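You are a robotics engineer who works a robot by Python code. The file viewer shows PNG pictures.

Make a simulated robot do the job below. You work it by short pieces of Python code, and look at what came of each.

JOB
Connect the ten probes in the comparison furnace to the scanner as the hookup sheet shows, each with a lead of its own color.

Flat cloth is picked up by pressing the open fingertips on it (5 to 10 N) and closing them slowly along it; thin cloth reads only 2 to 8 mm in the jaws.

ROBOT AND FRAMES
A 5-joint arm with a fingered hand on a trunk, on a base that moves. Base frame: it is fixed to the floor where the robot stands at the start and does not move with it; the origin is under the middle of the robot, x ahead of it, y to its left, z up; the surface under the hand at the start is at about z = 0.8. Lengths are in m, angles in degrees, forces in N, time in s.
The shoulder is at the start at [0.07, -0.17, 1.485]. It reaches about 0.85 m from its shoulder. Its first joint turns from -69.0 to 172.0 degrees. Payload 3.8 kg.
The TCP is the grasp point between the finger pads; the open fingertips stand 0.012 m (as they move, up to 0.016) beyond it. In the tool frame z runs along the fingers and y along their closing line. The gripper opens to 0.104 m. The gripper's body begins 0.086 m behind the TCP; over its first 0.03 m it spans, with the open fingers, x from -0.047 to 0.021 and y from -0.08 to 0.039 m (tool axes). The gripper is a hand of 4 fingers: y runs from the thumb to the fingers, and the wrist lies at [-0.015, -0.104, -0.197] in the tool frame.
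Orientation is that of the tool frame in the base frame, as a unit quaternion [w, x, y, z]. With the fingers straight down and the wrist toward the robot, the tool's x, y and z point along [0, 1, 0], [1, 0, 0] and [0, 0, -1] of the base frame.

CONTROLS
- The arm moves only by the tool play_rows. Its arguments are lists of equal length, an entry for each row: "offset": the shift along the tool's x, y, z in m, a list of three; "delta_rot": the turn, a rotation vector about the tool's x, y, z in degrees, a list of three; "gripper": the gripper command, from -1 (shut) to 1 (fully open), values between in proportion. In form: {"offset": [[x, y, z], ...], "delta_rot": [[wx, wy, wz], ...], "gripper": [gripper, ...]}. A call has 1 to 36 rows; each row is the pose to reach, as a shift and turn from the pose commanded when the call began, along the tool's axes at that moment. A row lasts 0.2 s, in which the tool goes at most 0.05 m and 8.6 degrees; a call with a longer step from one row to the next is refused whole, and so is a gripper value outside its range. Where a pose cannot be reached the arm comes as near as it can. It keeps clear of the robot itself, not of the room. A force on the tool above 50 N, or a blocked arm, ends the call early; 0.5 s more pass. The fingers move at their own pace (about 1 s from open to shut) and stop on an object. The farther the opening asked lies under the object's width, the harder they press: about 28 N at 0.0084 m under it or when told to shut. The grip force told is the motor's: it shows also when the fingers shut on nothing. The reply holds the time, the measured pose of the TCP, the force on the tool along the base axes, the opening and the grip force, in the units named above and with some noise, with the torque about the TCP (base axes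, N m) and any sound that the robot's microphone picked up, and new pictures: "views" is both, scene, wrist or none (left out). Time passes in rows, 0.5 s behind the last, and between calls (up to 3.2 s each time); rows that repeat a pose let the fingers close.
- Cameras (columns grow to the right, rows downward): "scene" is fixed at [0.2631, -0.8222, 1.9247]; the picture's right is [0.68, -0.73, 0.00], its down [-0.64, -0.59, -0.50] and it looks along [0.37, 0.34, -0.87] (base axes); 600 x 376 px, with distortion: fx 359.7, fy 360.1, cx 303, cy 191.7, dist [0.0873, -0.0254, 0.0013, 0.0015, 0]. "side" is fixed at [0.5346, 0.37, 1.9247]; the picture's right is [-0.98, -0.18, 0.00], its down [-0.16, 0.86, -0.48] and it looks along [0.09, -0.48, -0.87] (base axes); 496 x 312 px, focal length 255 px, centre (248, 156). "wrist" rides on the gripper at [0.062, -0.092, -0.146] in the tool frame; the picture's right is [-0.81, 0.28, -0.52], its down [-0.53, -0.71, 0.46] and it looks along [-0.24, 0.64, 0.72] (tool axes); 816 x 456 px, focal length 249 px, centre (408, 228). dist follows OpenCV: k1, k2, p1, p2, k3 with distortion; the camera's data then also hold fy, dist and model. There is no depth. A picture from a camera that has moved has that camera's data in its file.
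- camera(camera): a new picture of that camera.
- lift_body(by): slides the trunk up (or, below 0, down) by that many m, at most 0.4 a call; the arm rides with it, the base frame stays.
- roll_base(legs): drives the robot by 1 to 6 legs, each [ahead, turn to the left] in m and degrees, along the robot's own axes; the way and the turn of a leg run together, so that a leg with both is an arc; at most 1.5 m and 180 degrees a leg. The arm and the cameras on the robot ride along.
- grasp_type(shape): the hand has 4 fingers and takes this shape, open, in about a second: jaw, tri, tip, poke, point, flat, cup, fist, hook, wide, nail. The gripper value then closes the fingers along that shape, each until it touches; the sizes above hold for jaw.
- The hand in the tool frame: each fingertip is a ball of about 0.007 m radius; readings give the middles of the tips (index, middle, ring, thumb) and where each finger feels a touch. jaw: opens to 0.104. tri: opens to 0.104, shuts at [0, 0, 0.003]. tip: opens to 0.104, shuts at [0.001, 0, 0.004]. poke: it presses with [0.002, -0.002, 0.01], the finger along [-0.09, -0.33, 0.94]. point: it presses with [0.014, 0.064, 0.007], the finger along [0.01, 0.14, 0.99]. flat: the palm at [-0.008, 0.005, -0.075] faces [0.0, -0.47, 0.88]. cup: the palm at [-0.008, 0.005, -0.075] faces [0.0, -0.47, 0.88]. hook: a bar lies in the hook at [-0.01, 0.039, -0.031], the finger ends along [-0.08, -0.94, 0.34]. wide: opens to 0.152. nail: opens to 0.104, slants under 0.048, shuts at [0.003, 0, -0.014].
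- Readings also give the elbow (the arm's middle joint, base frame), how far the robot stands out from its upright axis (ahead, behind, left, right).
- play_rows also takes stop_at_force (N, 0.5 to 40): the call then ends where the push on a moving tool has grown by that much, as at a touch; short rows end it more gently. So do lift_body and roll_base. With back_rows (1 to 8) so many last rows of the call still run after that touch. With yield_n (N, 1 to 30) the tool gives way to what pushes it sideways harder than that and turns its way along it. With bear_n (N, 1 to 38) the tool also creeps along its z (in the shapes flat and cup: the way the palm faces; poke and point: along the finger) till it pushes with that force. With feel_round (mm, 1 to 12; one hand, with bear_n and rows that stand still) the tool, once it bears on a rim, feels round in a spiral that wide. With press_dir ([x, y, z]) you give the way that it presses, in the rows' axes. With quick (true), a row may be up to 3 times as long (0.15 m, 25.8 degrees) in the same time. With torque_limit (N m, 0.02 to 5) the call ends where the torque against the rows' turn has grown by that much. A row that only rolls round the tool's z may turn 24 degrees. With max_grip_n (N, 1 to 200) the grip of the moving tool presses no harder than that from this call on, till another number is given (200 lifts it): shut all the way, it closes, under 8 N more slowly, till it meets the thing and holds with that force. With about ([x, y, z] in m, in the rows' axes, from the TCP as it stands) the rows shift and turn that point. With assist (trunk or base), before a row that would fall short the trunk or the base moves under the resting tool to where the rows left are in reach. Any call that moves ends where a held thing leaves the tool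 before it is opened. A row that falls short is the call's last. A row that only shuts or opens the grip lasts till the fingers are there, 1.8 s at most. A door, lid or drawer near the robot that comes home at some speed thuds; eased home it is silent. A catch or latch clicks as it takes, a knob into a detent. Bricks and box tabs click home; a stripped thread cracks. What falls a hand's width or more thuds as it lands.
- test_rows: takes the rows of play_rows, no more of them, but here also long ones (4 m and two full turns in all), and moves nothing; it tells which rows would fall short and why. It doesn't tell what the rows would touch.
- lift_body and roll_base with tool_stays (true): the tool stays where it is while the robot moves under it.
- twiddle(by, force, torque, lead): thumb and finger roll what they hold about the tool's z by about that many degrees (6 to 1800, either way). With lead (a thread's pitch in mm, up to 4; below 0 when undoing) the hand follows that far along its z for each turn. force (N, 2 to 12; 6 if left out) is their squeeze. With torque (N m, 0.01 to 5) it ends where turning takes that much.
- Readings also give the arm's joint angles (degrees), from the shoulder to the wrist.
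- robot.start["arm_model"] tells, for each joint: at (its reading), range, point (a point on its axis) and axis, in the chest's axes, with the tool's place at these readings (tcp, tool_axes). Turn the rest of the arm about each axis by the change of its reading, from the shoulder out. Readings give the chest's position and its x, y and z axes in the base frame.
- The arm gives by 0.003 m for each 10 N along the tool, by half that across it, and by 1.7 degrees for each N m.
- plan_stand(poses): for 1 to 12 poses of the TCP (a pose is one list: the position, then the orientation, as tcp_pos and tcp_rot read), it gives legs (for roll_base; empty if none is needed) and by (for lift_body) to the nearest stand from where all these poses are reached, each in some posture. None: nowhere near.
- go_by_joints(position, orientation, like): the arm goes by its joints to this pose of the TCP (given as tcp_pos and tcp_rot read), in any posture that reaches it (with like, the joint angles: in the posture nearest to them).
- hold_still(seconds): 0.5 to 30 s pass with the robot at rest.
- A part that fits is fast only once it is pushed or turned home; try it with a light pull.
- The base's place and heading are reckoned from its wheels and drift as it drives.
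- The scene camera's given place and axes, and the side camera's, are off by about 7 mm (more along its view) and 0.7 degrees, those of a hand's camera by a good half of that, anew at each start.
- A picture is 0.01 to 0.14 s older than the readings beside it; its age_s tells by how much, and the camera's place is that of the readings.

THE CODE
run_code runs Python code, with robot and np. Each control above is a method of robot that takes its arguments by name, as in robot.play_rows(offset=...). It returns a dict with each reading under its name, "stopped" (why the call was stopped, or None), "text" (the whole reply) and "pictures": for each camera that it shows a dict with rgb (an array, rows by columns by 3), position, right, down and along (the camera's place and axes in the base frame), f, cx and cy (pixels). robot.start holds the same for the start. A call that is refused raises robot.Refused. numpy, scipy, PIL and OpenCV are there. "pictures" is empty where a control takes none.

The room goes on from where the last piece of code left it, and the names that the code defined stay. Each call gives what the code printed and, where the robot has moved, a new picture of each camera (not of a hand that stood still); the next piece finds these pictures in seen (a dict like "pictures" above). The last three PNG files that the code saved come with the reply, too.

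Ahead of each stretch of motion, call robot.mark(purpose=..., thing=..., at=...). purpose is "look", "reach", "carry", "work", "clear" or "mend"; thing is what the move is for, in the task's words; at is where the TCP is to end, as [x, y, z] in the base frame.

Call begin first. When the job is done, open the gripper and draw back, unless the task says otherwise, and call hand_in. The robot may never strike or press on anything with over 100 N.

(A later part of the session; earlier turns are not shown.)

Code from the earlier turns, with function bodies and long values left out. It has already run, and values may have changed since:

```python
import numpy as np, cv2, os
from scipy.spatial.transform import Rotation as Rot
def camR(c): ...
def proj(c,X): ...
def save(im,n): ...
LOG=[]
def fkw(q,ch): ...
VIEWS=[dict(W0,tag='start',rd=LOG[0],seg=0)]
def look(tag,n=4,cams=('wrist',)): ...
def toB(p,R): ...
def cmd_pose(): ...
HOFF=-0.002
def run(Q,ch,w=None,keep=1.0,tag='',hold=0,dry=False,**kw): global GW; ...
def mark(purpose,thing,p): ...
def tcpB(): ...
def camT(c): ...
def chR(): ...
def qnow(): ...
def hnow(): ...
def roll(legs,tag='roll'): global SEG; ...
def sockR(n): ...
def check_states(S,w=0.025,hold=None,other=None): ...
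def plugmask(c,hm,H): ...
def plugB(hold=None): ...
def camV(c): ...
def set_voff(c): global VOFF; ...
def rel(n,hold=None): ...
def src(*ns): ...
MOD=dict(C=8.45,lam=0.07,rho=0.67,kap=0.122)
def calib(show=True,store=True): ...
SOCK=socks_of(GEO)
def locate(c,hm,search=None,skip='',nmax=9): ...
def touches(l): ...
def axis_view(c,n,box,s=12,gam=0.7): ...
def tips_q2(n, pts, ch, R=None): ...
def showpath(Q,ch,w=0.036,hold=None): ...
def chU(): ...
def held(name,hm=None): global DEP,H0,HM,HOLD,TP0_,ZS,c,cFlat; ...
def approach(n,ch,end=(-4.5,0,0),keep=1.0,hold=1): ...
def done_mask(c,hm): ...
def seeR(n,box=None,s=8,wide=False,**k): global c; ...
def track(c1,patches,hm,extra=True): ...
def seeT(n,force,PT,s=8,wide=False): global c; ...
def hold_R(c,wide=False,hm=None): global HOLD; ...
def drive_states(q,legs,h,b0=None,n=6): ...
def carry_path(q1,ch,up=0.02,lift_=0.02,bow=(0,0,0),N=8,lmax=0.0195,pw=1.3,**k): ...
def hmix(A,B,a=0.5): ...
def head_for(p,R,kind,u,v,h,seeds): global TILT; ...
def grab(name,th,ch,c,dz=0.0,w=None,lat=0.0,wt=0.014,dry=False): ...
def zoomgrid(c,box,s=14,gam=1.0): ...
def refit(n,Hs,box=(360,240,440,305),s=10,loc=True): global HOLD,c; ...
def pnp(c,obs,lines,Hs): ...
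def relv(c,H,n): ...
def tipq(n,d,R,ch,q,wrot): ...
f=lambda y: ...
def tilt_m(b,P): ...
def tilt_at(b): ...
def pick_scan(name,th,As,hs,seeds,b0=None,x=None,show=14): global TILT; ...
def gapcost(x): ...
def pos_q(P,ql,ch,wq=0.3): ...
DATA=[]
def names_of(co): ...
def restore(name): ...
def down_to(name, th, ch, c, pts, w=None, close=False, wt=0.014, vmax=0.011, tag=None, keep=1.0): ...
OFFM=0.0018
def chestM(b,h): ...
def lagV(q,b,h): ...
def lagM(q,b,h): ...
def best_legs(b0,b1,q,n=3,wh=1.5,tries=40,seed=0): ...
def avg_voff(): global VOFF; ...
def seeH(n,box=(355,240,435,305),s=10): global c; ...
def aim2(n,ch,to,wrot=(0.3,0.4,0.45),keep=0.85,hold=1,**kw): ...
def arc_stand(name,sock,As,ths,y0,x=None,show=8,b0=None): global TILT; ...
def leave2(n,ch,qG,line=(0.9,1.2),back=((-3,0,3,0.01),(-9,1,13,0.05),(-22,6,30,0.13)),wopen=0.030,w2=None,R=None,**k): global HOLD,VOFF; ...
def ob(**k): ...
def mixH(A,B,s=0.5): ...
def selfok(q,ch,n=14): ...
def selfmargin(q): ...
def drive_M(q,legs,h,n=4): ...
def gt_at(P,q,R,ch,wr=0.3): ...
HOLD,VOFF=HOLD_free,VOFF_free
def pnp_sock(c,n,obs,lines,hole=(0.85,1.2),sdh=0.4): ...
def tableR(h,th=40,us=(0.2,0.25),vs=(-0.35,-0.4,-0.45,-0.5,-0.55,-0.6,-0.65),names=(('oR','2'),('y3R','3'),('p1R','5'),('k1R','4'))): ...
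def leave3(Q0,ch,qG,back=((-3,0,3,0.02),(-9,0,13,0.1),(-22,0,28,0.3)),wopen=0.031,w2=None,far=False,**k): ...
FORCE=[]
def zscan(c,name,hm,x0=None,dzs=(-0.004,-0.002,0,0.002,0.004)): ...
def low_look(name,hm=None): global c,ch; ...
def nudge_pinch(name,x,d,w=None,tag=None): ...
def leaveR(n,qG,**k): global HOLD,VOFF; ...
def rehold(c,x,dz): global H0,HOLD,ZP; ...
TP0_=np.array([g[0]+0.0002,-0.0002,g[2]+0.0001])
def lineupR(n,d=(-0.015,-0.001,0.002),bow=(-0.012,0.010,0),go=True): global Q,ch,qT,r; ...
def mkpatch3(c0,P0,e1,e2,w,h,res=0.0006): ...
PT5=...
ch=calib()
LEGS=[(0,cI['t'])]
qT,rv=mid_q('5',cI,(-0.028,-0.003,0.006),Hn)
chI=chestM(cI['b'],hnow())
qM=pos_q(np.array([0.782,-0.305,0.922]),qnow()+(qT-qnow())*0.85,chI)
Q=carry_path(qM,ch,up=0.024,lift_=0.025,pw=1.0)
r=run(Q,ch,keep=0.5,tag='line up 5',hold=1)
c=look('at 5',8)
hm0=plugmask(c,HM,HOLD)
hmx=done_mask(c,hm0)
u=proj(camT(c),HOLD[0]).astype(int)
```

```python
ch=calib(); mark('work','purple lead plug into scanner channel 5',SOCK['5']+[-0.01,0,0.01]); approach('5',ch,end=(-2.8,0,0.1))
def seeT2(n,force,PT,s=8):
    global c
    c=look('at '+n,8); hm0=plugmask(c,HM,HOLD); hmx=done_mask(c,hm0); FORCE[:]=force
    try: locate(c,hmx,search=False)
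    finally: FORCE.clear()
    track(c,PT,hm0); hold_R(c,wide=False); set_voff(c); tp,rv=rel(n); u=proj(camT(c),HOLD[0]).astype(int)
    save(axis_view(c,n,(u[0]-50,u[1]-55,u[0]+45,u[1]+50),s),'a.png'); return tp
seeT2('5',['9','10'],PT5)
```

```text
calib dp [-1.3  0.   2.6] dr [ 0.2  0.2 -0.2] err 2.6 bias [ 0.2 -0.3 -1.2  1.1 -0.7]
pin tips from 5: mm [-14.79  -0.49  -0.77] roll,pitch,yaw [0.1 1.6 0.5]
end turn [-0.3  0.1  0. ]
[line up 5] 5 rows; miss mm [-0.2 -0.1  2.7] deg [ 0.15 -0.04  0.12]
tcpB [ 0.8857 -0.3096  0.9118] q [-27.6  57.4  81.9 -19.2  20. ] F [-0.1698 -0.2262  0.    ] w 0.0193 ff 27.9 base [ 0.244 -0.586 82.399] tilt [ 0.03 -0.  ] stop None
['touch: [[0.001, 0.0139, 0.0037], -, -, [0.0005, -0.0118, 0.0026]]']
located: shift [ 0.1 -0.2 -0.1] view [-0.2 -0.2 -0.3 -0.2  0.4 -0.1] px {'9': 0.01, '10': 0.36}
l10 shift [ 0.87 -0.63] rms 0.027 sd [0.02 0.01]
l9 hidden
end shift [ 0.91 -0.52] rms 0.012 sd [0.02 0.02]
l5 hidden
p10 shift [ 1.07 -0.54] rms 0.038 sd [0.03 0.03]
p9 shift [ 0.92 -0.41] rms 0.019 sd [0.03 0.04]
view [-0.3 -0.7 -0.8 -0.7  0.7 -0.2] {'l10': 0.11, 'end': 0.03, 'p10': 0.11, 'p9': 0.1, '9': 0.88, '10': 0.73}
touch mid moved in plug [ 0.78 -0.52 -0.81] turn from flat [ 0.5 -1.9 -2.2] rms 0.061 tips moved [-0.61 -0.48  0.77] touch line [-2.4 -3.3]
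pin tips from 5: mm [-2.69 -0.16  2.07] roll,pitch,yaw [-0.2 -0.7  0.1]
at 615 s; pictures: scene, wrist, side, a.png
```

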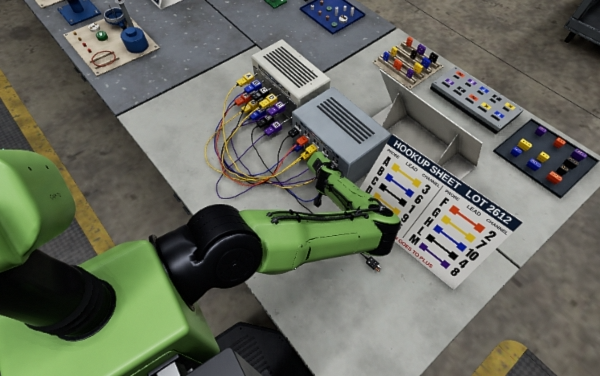

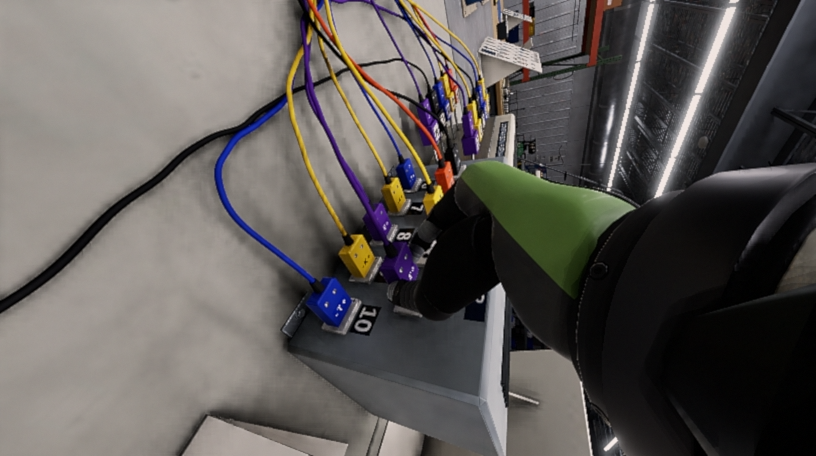

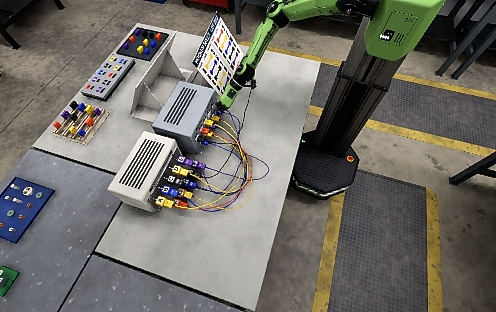

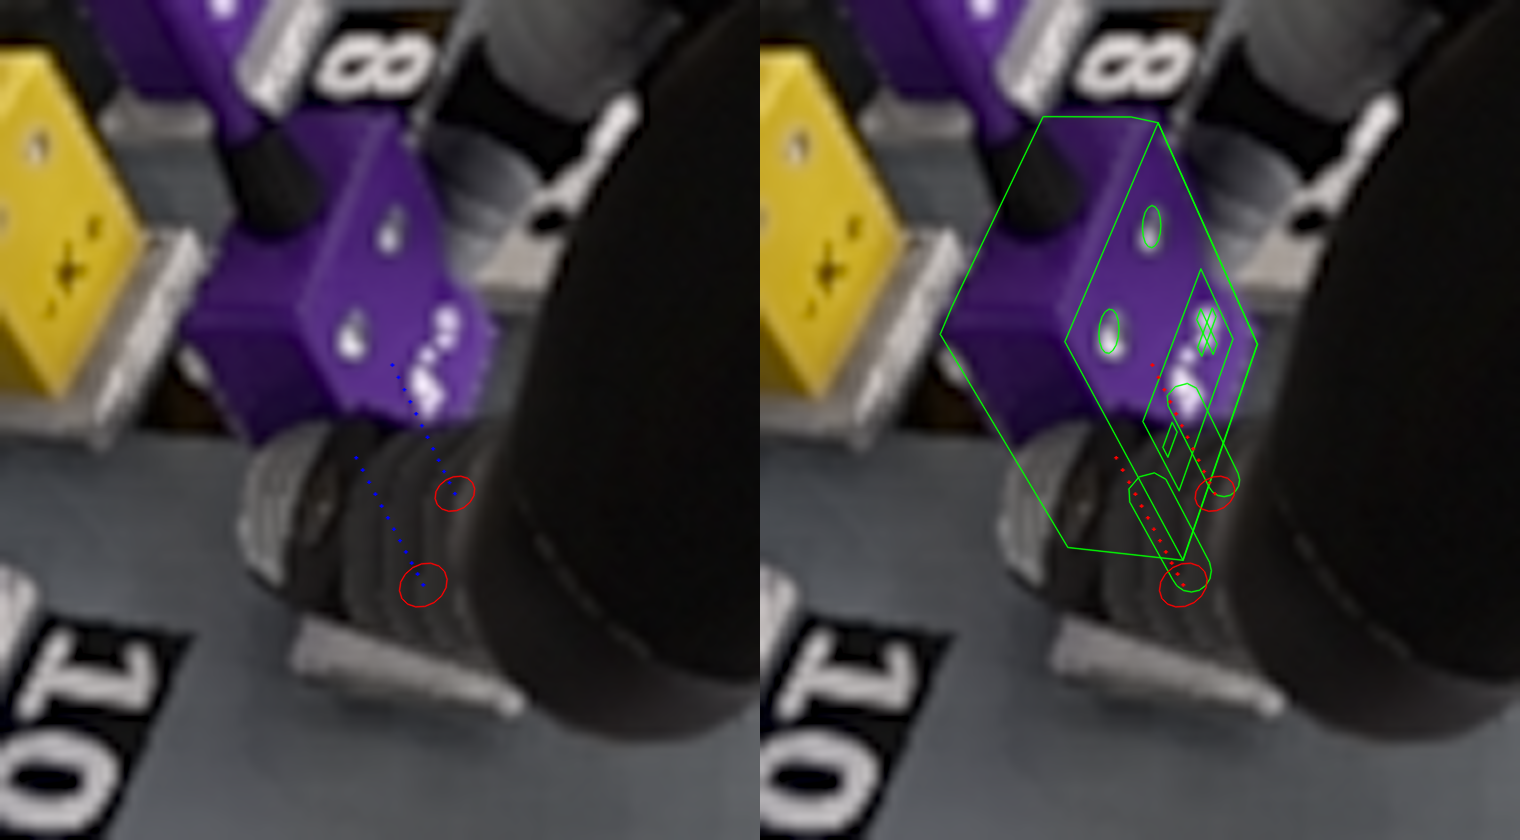

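```python
ch=calib(); HOLD_free=HOLD; VOFF_free=VOFF.copy()
run(tips_q2('5',[(-2.4,0,1.0),(-1.8,0,0.1)],ch,R=sockR('5')),ch,tag='line up 5',hold=1,keep=1.0)
seeT2('5',['9','10'],PT5); calib(store=False)
```

```text
calib dp [-1.9 -1.1  0.2] dr [ 0.1  0.2 -0.3] err 2.0 bias [-0.2  0.3 -0.7  1.  -0.1]
[line up 5] 3 rows; miss mm [-0.1 -0.6 -2.3] deg [-0.05  0.13 -0.52]
tcpB [ 0.8861 -0.3102  0.9078] q [-27.2  56.9  81.  -18.2  20.6] F [ 0.0139 -0.099  -0.5   ] w 0.0192 ff 27.8 base [ 0.243 -0.585 82.316] tilt [ 0.03 -0.  ] stop None
['touch: [[0.0014, 0.0135, 0.0032], -, -, [0.0007, -0.0115, 0.0027]]']
located: shift [-0.  0.  0.] view [ 0.   0.   0.1  0.  -0.1 -0. ] px {'10': 0.07}
l10 shift [ 0.34 -0.64] rms 0.03 sd [0.02 0.01]
l9 hidden
end shift [-0.06 -0.59] rms 0.013 sd [0.02 0.02]
l5 hidden
p10 shift [ 0.63 -0.67] rms 0.035 sd [0.03 0.03]
p9 shift [ 0.35 -0.19] rms 0.027 sd [0.04 0.05]
view [-0.4 -0.6  0.2 -0.2 -0.   0. ] {'l10': 0.06, 'end': 0.01, 'p10': 0.18, 'p9': 0.11, '10': 0.74}
touch mid moved in plug [ 0.54 -0.54 -1.08] turn from flat [ 0.5 -1.9 -1.4] rms 0.052 tips moved [-0.12  0.31  0.2 ] touch line [-2.7 -2.5]
pin tips from 5: mm [-2.05 -0.41 -0.94] roll,pitch,yaw [0.4 0.1 0.2]
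calib dp [-1.7 -0.2  2.3] dr [0.1 0.1 0.2] err 2.8 bias [ 0.2 -0.2 -1.   0.7 -0.3]
at 616 s; pictures: scene, wrist, side, a.png
```

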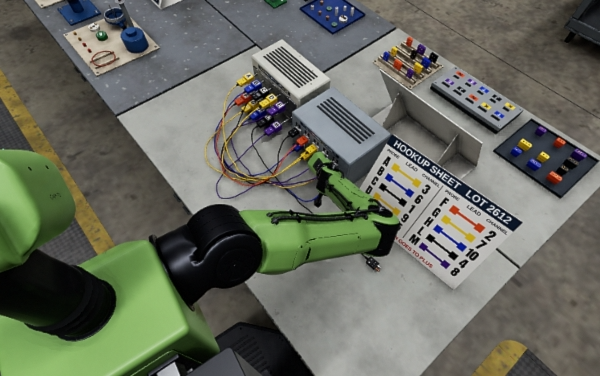

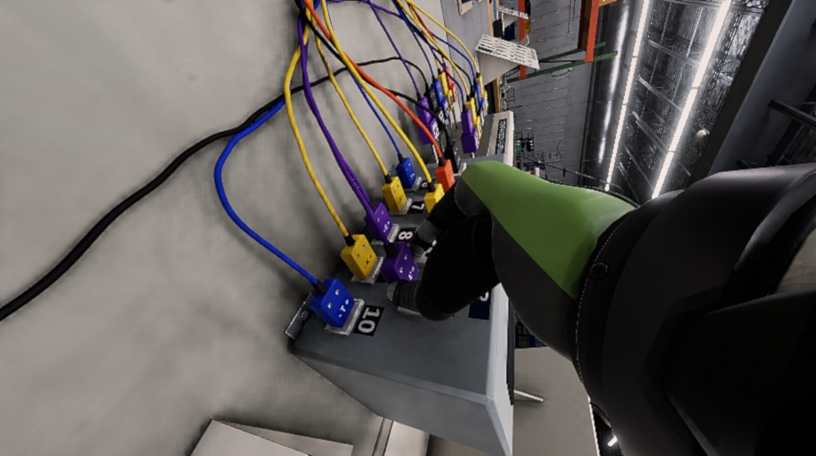

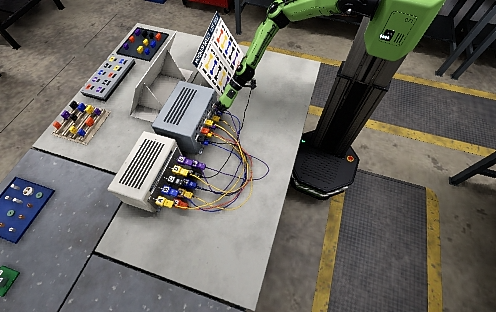

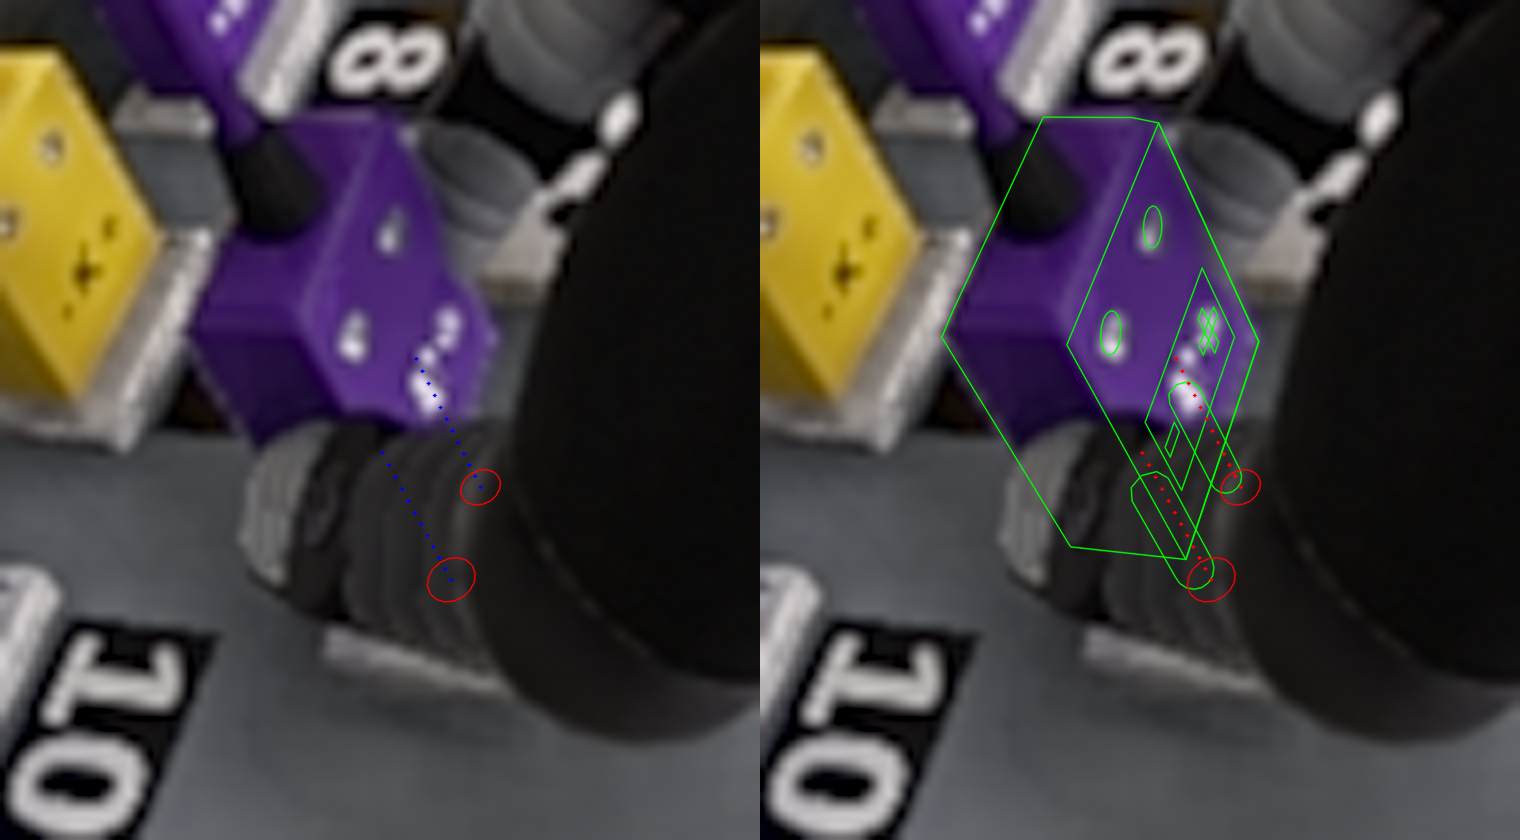

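```python
for d in DATA[-4:]:
    print(d['tag'],'cmd',(d['cmd'][0]*1000).round(1),'act',(d['act'][0]*1000).round(1),'q',d['q'].round(2),'read',np.round(d['read'],1),'ch',(d['ch'][0]*1000).round(1),'cu',(d['cu'][0]*1000).round(1))
cp_=toB(*cmd_pose()); print('now cmd',(cp_[0]*1000).round(1),'act',(tcpB()[0]*1000).round(1),qnow().round(2),(chR()[0]*1000).round(1),(chU()[0]*1000).round(1))
for l in LOG[-10:]: print(l['tag'],l['clock'],l['tcp_pos'],l['tcp_rot'],l['joint angles'],l['robot x, y, heading'],l['trunk travel left (down, up)'],l['chest position'])
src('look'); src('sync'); print(MOD,OFFM,HOFF)
```

```text
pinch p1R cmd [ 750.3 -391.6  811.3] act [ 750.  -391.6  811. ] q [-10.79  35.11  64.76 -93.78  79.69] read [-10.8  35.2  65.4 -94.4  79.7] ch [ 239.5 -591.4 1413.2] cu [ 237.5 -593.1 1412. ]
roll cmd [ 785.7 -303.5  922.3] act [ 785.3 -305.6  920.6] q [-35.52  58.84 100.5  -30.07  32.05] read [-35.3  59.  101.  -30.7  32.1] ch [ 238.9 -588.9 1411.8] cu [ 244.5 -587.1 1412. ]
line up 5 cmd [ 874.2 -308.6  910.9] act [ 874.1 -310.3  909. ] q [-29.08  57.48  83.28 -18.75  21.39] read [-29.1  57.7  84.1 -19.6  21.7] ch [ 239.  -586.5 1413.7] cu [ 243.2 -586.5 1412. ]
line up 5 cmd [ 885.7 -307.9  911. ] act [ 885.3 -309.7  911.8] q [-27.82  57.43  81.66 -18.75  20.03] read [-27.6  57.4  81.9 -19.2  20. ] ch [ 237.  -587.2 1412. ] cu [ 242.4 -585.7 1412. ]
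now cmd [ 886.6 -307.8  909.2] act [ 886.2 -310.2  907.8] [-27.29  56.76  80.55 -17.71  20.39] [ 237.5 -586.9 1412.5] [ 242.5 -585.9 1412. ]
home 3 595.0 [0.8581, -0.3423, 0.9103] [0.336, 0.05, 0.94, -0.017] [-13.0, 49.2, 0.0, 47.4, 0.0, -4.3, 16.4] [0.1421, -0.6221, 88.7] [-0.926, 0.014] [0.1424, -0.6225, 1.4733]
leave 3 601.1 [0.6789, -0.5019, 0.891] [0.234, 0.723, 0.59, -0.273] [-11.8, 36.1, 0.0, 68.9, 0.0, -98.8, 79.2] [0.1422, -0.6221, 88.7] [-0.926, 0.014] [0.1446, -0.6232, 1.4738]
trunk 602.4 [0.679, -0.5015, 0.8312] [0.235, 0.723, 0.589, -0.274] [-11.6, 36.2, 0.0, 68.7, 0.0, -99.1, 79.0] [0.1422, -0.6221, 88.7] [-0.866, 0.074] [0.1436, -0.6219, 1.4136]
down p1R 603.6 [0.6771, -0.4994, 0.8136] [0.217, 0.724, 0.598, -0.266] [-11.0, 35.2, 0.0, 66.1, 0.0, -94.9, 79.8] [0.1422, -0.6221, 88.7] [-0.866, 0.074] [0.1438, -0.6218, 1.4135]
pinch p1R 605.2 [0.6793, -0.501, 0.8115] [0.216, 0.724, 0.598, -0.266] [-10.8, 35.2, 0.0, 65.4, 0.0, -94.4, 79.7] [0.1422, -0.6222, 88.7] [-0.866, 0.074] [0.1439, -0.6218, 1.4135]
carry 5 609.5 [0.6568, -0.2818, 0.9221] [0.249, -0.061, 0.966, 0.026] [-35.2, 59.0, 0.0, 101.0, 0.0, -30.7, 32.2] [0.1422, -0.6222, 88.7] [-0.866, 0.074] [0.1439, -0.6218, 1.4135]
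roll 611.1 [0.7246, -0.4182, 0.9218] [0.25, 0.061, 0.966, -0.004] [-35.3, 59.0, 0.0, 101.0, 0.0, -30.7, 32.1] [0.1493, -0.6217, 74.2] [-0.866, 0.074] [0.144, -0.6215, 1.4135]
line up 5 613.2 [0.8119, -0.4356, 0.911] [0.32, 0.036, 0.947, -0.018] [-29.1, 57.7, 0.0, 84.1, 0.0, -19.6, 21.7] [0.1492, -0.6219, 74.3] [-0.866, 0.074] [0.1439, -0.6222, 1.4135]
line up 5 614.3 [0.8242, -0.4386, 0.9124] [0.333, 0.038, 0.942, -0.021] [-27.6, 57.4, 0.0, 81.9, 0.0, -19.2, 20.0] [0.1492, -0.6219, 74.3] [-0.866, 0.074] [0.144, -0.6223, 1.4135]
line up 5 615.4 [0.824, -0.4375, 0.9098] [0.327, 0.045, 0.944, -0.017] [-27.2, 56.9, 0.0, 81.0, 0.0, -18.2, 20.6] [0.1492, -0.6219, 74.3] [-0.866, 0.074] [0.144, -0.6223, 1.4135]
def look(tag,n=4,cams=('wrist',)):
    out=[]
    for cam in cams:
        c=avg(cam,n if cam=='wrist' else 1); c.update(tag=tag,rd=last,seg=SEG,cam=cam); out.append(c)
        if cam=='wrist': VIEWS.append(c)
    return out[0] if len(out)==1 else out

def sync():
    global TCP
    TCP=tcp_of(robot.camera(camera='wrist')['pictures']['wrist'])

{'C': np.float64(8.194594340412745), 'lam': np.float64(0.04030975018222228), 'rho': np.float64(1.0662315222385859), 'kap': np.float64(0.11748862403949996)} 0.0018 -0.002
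at 616 s; pictures: scene, wrist, side
```

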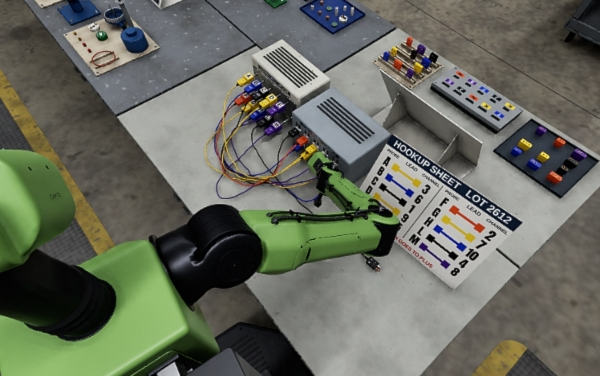

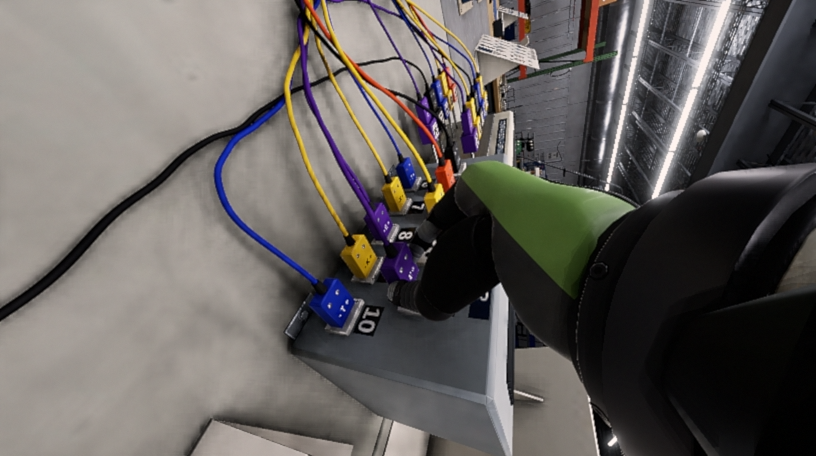

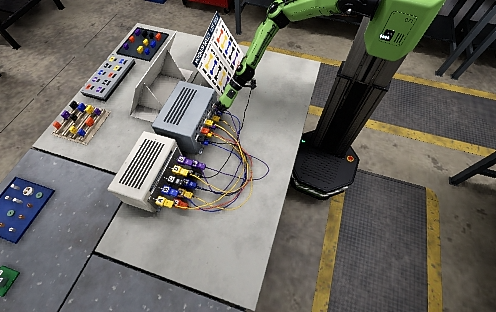

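```python
ch=calib(); HOLD_free=HOLD; VOFF_free=VOFF.copy(); Rk=plugB()[1]
r=run(tips_q2('5',[(-1.2,-0.1,-0.55),(0.0,0,-0.45),(1.5,0,-0.4),(3.3,0,-0.4),(5,0,-0.4)],ch,R=Rk),ch,tag='feed 5',hold=1,keep=1.0)
seeT2('5',['9','10'],PT5)
```

```text
calib dp [-1.7 -0.2  2.3] dr [0.1 0.1 0.2] err 2.8 bias [ 0.2 -0.2 -1.   0.7 -0.3]
[feed 5] 6 rows; miss mm [-4.5  1.2  3.1] deg [0.06 0.07 0.45]
tcpB [ 0.8888 -0.3086  0.9113] q [-27.   57.2  80.1 -16.7  20.8] F [-7.5977 -1.981   0.5   ] w 0.0193 ff 28.1 base [ 0.243 -0.585 82.331] tilt [-0.05 -0.02] stop None
['touch: [[0.0007, 0.0145, 0.0024], -, -, [0.0025, -0.0108, 0.0028]]']
located: shift [-0. -0. -0.] view [-0.2  0.1 -0.2  0.1  0.4  0.2] px {'9': 0.13, '10': 0.29}
l10 shift [ 0.73 -0.56] rms 0.032 sd [0.02 0.01]
l9 hidden
end shift [ 0.66 -0.52] rms 0.013 sd [0.02 0.03]
l5 hidden
p10 shift [ 0.91 -0.62] rms 0.039 sd [0.03 0.03]
p9 shift [ 0.59 -0.23] rms 0.024 sd [0.04 0.05]
view [-0.4 -0.4 -0.5  0.   0.6  0.3] {'l10': 0.08, 'end': 0.05, 'p10': 0.21, 'p9': 0.11, '9': 0.79, '10': 0.75}
touch mid moved in plug [ 0.37 -0.19 -0.27] turn from flat [ 1.9  1.5 -4.7] rms 0.066 tips moved [-0.8  -1.07 -2.58] touch line [-3.   1.2]
pin tips from 5: mm [-0.6   0.71 -0.74] roll,pitch,yaw [ 2.3  3.4 -2.6]
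at 617 s; pictures: scene, wrist, side, a.png
```

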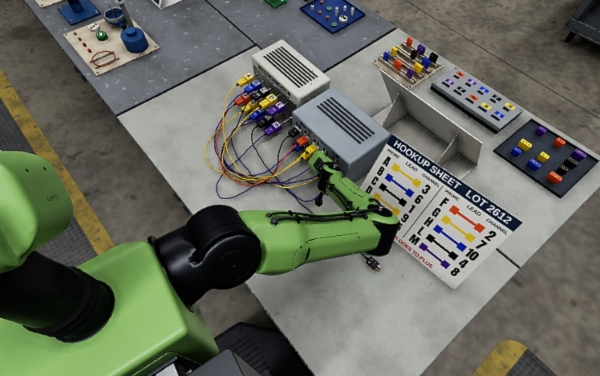

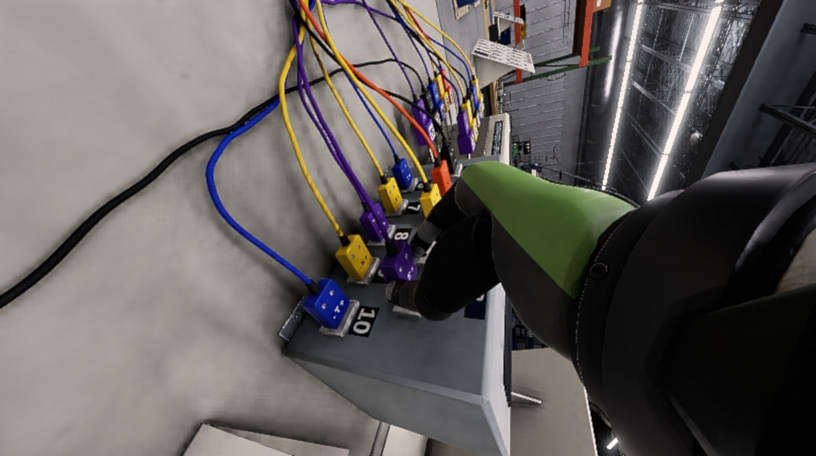

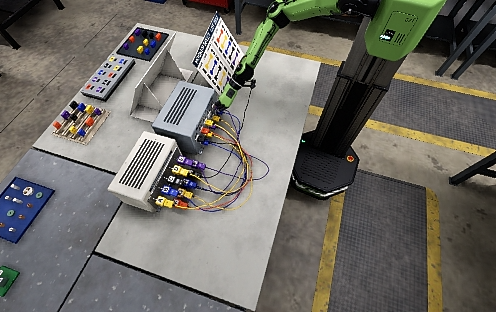

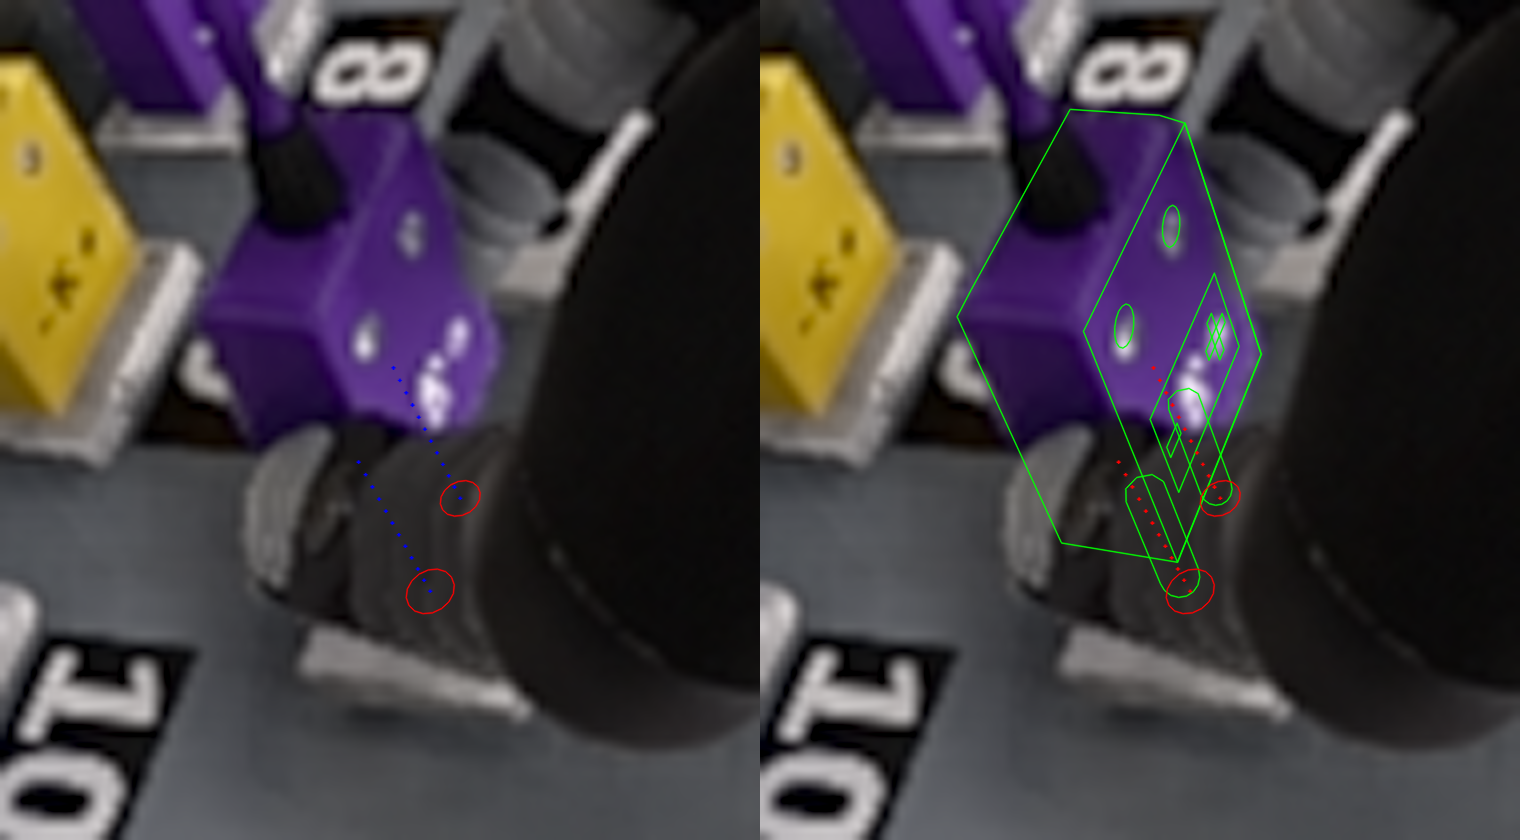

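```python
cb=camV(c); ray=SOCK['5']-cb['position']; print('ray',(ray/np.linalg.norm(ray)).round(2),np.linalg.norm(ray))
HOLD_load=HOLD; HOLD,VOFF=HOLD_free,VOFF_free
mark('mend','purple lead plug into scanner channel 5',fkw(tips_q2('5',[(-1.8,-0.3,0.3)],ch,R=Rk)[0],ch)[2])
r=run(tips_q2('5',[(2.0,0,-0.3),(-0.6,-0.1,0.0),(-1.8,-0.3,0.3)],ch,R=Rk),ch,tag='ease back 5',hold=1,keep=1.0)
seeT2('5',['9','10'],PT5); calib(store=False)
```

```text
ray [ 0.78  0.48 -0.4 ] 0.2126768148179741
[ease back 5] 4 rows; miss mm [ 0.3  1.2 -0.5] deg [0.17 0.24 0.36]
tcpB [ 0.8868 -0.3089  0.9085] q [-27.6  57.4  81.2 -17.7  21.1] F [-0.0557  0.3961 -0.3   ] w 0.0192 ff 27.5 base [ 0.243 -0.585 82.3  ] tilt [ 0.03 -0.  ] stop None
['touch: [[0.0002, 0.0146, 0.0033], -, -, [-0.0007, -0.0108, 0.003]]']
located: shift [-0.2 -0.   0.1] view [ 0.2 -0.3  0.1 -0.2 -0.3 -0.3] px {'10': 0.33}
l10 shift [ 0.2  -0.94] rms 0.03 sd [0.02 0.01]
l9 hidden
end shift [-1.01 -0.64] rms 0.016 sd [0.02 0.03]
l5 hidden
p10 shift [ 0.67 -0.71] rms 0.036 sd [0.03 0.03]
p9 shift [ 0.21 -0.06] rms 0.024 sd [0.04 0.05]
view [-1.1 -1.2  1.1 -0.8 -0.6 -0.3] {'l10': 0.16, 'end': 0.11, 'p10': 0.18, 'p9': 0.12, '10': 0.67}
touch mid moved in plug [ 0.44 -0.25 -0.25] turn from flat [ 0.1 -1.8  0.3] rms 0.054 tips moved [ 1.2   1.52 -0.21] touch line [-1.6 -2.1]
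pin tips from 5: mm [-0.7   1.8   0.35] roll,pitch,yaw [0.3 0.4 2.4]
calib dp [-1.2 -0.6  2.4] dr [-0.1 -0.2 -0.2] err 2.2 bias [ 0.1 -0.1 -0.9  1.1 -0.1]
at 618 s; pictures: scene, wrist, side, a.png
```

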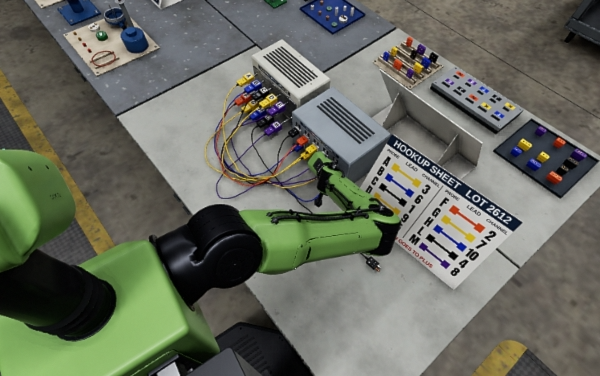

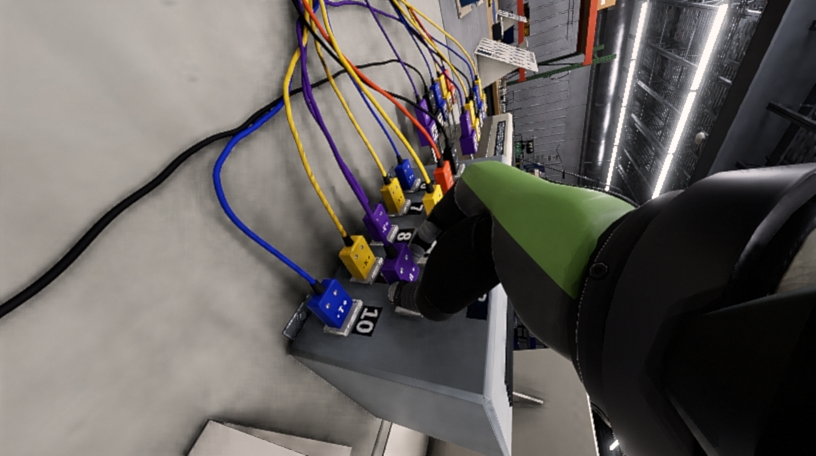

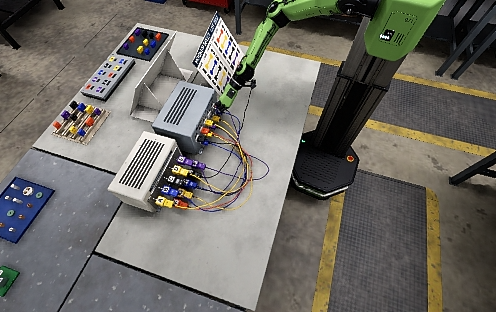

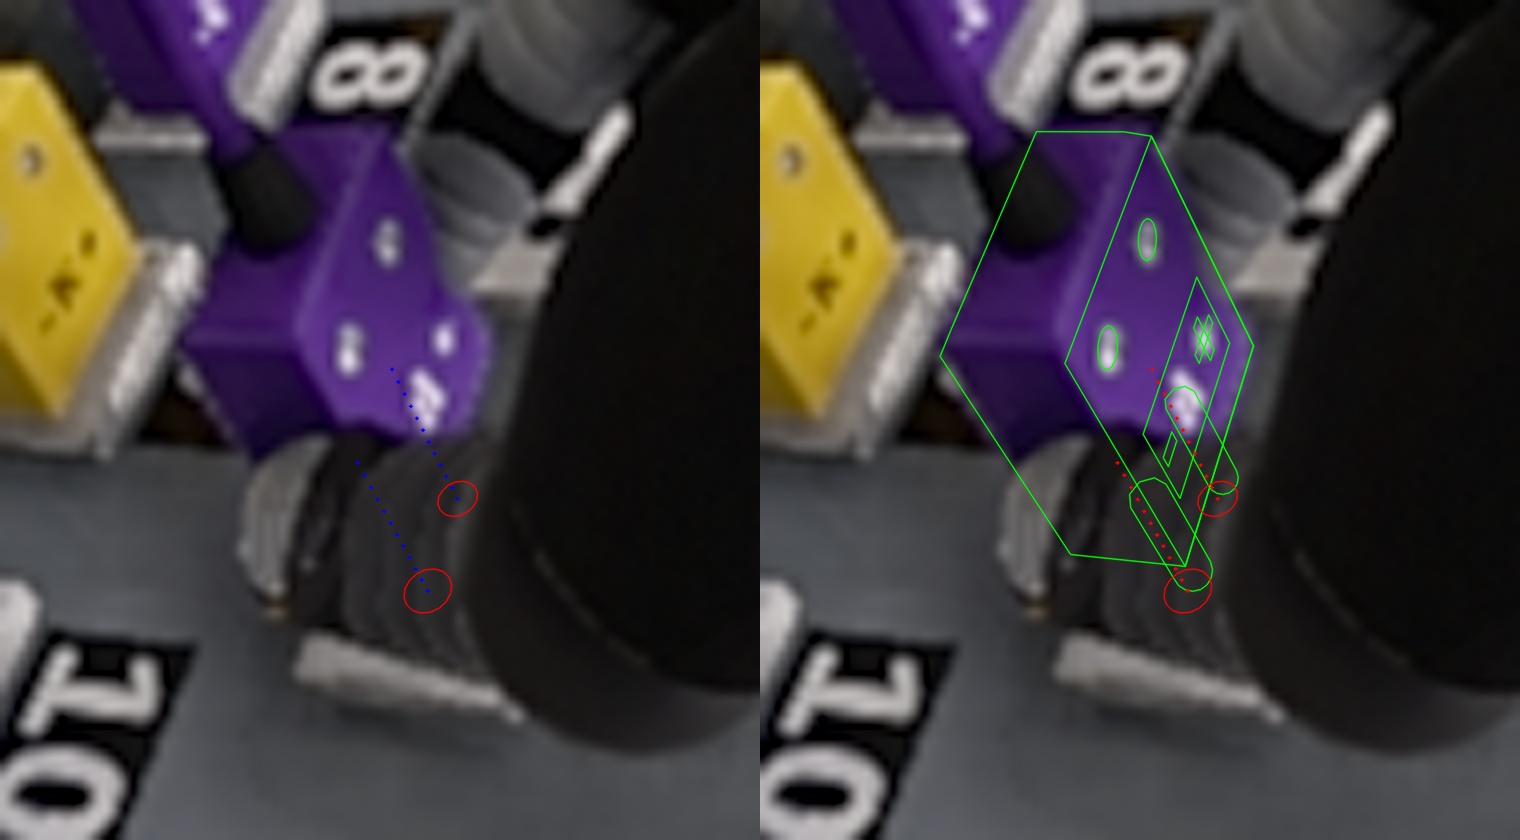

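```python
ch=calib(); HOLD_free=HOLD; VOFF_free=VOFF.copy(); Rk=sockR('5')
Q=tips_q2('5',[(-2.0,1.2,0.3),(-3.2,0.2,0.3),(-3.2,-0.4,0.2),(-2.3,-0.5,0.1)],ch,R=Rk)
for q in Q:
    p,R=fkw(q,ch)[2:]; print(q.round(2),Rot.from_matrix(Rk.T@R@HOLD[1]).as_rotvec(degrees=True).round(1))
r=run(Q,ch,tag='line up 5',hold=1,keep=1.0)
seeT2('5',['9','10'],PT5); calib(store=False)
```

```text
calib dp [-1.2 -0.6  2.4] dr [-0.1 -0.2 -0.2] err 2.2 bias [ 0.1 -0.1 -0.9  1.1 -0.1]
[-26.58  56.37  81.86 -21.15  20.77] [-0.3  0.1  0. ]
[-26.88  56.49  82.23 -21.46  20.93] [-0.5  0.1  0. ]
[-26.98  56.55  82.26 -21.46  21.  ] [-0.6  0.1  0. ]
[-26.92  56.55  82.04 -21.25  21.  ] [-0.5  0.1  0. ]
[line up 5] 5 rows; miss mm [ 0.1 -1.1  2.3] deg [-0.08 -0.18 -0.11]
tcpB [ 0.8853 -0.311   0.9104] q [-27.   56.8  82.6 -22.   21.3] F [ 0.113 -0.085  1.2  ] w 0.0192 ff 28.3 base [ 0.243 -0.585 82.351] tilt [0.02 0.  ] stop None
['touch: [[0.0005, 0.0142, 0.0027], -, -, [-0.0001, -0.0115, 0.0017]]']
located: shift [ 0.2 -0.1 -0.1] view [-0.4  0.  -0.4 -0.1  0.7  0.1] px {'10': 0.55}
l10 shift [ 0.85 -0.47] rms 0.027 sd [0.02 0.01]
l9 hidden
end shift [ 0.56 -0.4 ] rms 0.013 sd [0.02 0.03]
l5 hidden
p10 shift [ 1.15 -0.43] rms 0.035 sd [0.02 0.03]
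p9 shift [ 0.81 -0.16] rms 0.023 sd [0.04 0.04]
view [-1.  -0.5 -0.6 -0.6  1.2 -0. ] {'l10': 0.05, 'end': 0.03, 'p10': 0.16, 'p9': 0.02, '10': 0.72}
touch mid moved in plug [ 0.38 -0.23 -0.32] turn from flat [ 0.  -2.2 -0.5] rms 0.054 tips moved [-0.87 -0.99  0.7 ] touch line [-1.  -2.8]
pin tips from 5: mm [-3.45 -1.97  1.21] roll,pitch,yaw [-0.7 -0.4 -1. ]
calib dp [-2.  -0.7  0.3] dr [ 0.  -0.  -0.1] err 1.9 bias [-0.3  0.4 -0.5  0.7  0.4]
at 620 s; pictures: scene, wrist, side, a.png
```

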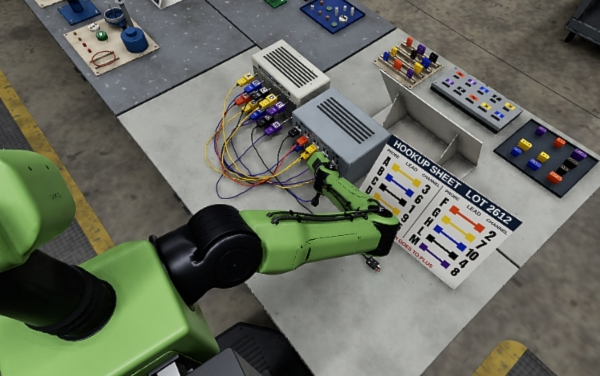

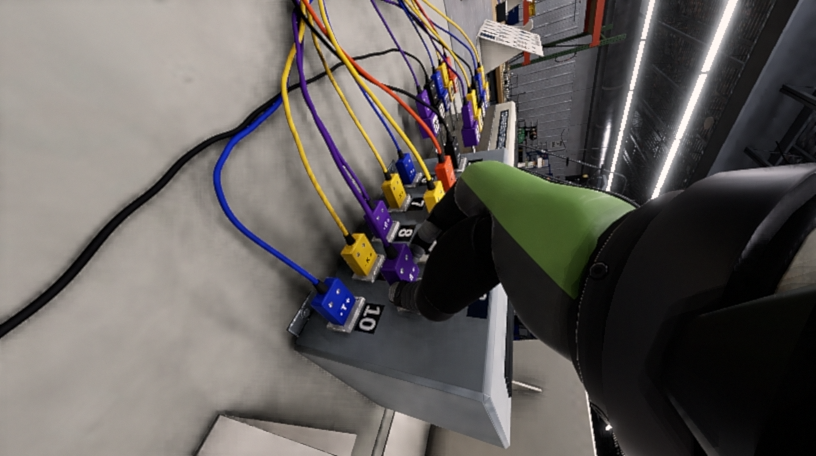

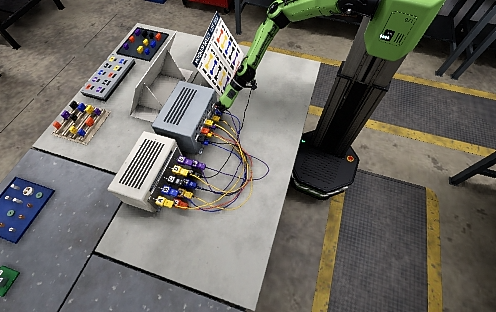

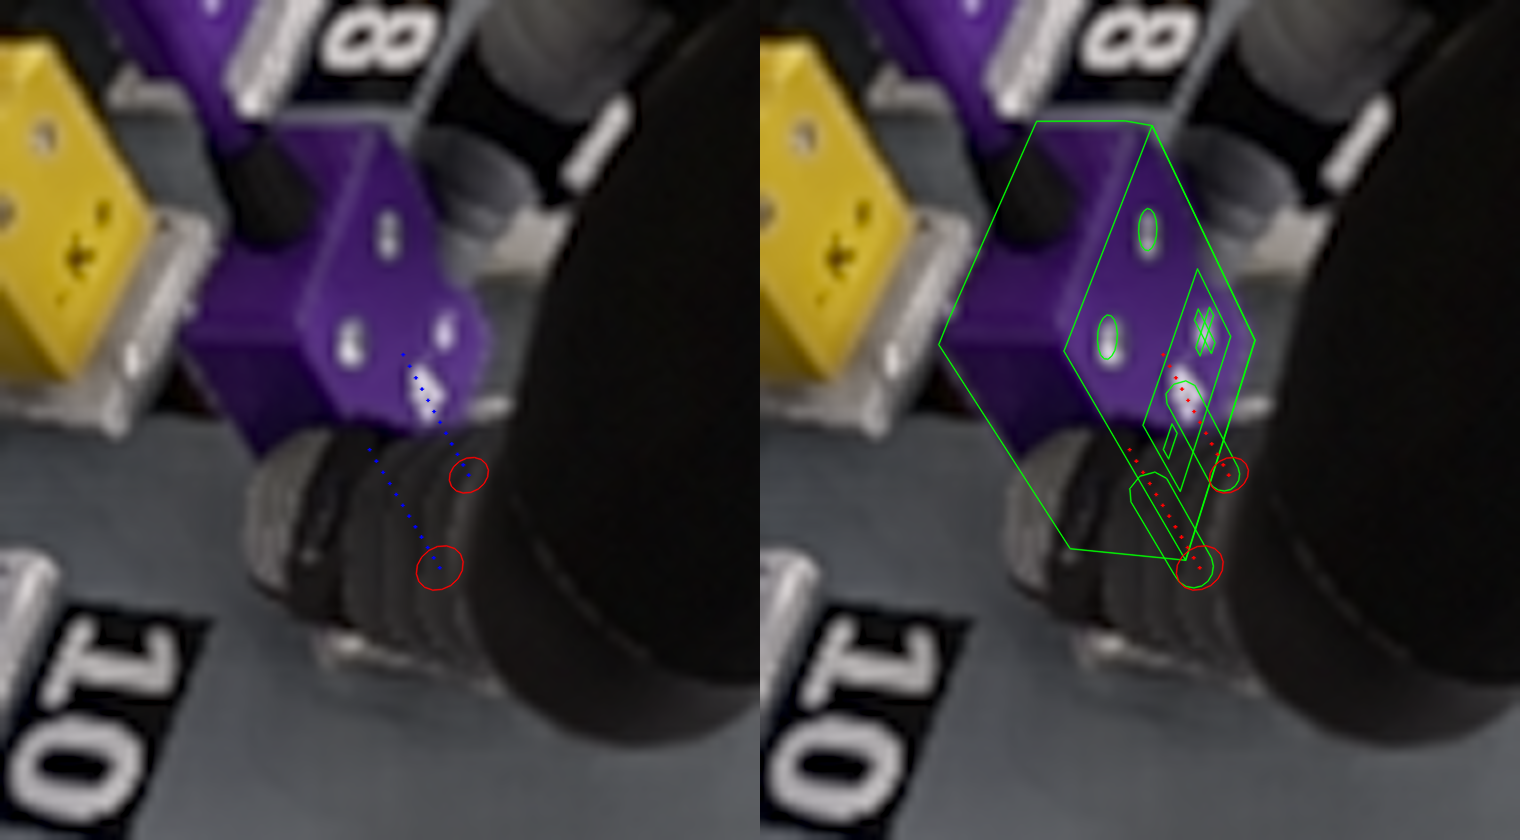

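```python
for l in LOG[-10:]:
    T=touches(l); ft=np.array(l['fingertips'])[[0,3]]
    print(l['tag'][:10].ljust(10),'tips',(ft*1000).round(1).tolist(),'mid',(ft.mean(0)*1000).round(2),'touch',None if T is None else ((T*1000).round(1).tolist(),(T.mean(0)*1000).round(2)))
print(TP0_)
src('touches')
r0=robot.camera(camera='wrist'); print(r0['text'][:600])
```

```text
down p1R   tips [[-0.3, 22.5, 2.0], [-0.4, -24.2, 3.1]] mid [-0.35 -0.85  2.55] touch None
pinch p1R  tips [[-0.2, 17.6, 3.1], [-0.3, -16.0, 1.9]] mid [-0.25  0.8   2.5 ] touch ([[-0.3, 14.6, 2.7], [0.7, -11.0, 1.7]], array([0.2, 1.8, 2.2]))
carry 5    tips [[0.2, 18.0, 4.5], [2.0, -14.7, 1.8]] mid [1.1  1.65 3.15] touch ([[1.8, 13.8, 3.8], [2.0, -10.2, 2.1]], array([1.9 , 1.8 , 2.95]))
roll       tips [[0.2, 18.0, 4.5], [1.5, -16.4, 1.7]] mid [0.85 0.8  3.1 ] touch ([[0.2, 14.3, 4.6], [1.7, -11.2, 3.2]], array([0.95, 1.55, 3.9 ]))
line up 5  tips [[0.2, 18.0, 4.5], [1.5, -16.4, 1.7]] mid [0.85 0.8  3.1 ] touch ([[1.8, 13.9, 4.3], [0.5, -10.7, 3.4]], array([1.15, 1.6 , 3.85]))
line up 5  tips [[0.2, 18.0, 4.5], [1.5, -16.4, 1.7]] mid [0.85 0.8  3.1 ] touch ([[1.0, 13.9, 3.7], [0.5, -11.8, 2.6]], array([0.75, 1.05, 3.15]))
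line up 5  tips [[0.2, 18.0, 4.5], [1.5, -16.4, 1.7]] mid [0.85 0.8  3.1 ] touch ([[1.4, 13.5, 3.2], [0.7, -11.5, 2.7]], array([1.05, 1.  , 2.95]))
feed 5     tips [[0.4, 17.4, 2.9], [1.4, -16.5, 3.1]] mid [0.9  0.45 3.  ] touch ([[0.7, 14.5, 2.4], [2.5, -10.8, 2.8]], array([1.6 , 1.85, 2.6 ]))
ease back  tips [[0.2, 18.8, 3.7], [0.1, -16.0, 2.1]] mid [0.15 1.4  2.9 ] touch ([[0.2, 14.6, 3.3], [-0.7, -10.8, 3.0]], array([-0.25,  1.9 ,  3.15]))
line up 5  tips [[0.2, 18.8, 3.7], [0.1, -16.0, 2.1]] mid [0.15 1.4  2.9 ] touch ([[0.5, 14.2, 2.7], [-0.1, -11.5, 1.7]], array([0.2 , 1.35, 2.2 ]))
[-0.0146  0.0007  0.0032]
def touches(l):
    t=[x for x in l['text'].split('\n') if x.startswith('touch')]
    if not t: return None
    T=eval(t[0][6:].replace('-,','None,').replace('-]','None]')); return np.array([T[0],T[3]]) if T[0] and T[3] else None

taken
at 620 s; pictures: none, as the robot has not moved
```

```python
touches_raw=touches
def touches_s(l):
    ft=np.array(l['fingertips'])[[0,3]]; d=(ft[0]-ft[1]); d/=np.linalg.norm(d); m=ft.mean(0)+[0.00023,0.00055,0.0]
    return np.array([m+d*0.01275,m-d*0.01275])
touches=touches_s
V5=[v for v in VIEWS if v['tag']=='at 5'][-7:]
Hs=HOLD; res=[]
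for v in V5:
    HOLD=Hs; hold_R(v); ct=camT(v); cb=camV(v); Rtb=camR(cb).T@camR(ct); tipT=HOLD[0]+HOLD[1]@[0.0145,0,0]
    pv=cb['position']+Rtb@(tipT-ct['position']); tp=sockR('5').T@(pv-SOCK['5'])*1000
    print('   ',v['rd']['tag'],v['rd']['clock'],'tips',tp.round(2),'rpy',Rot.from_matrix(sockR('5').T@Rtb@HOLD[1]).as_rotvec(degrees=True).round(1),'tipT',(tipT*1000).round(2))
set_voff(c); rel('5')
```

```text
touch mid moved in plug [ 0.19 -0.33 -0.87] turn from flat [ 0.5 -1.3 -2.7] rms 0.072 tips moved [-0.01 -1.01 -1.12] touch line [ 1.1 -2.9]
    line up 5 613.2 tips [-14.1   -0.17  -0.9 ] rpy [-0.   1.5 -0.2] tipT [-19.9   -0.58  23.02]
touch mid moved in plug [ 0.25 -0.37 -0.86] turn from flat [ 0.7 -0.3 -1.3] rms 0.07 tips moved [-0.1  -0.25 -1.63] touch line [ 2.5 -3.1]
    line up 5 613.2 tips [-14.23   0.57  -1.43] rpy [0.2 2.5 1.2] tipT [-19.53   0.18  23.38]
touch mid moved in plug [ 0.3  -0.38 -0.87] turn from flat [ 0.6 -2.1 -2.1] rms 0.061 tips moved [-0.08 -0.62 -0.75] touch line [ 1.7 -3.1]
    line up 5 614.3 tips [-2.61  0.53  2.59] rpy [-0.1 -0.8  0.1] tipT [-20.08  -0.19  22.69]
touch mid moved in plug [ 0.3  -0.44 -1.04] turn from flat [ 0.5 -2.  -1.4] rms 0.052 tips moved [-0.07 -0.25 -0.61] touch line [ 2.3 -2.9]
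    line up 5 615.4 tips [-1.61  0.46 -1.07] rpy [ 0.4 -0.1  0.2] tipT [-20.18   0.18  22.59]
touch mid moved in plug [ 1.44 -0.61 -0.48] turn from flat [ 1.8  1.4 -4.3] rms 0.067 tips moved [-1.57 -1.69 -2.79] touch line [-4.  -0.7]
    feed 5 617.1 tips [-0.9   1.02 -0.05] rpy [ 2.3  3.4 -2.2] tipT [-17.63  -1.22  23.37]
touch mid moved in plug [-0.04 -0.15 -0.49] turn from flat [ 0.3 -2.2 -0.5] rms 0.055 tips moved [ 0.69  0.56 -0.48] touch line [ 0.2 -2.6]
    ease back 5 618.1 tips [ 0.15  2.43 -0.27] rpy [ 0.4 -0.   1.5] tipT [-20.88   0.97  22.97]
touch mid moved in plug [-0.22 -0.1  -0.55] turn from flat [ 0.1 -1.8  0.5] rms 0.053 tips moved [ 0.86  0.99 -0.61] touch line [ 1.2 -2.4]
    line up 5 619.4 tips [-2.46 -1.09  0.59] rpy [-0.7  0.  -0. ] tipT [-20.94   1.39  23.18]
pin tips from 5: mm [-2.57 -1.01  0.6 ] roll,pitch,yaw [-0.7 -0.  -0. ]
at 620 s; pictures: none, as the robot has not moved
```

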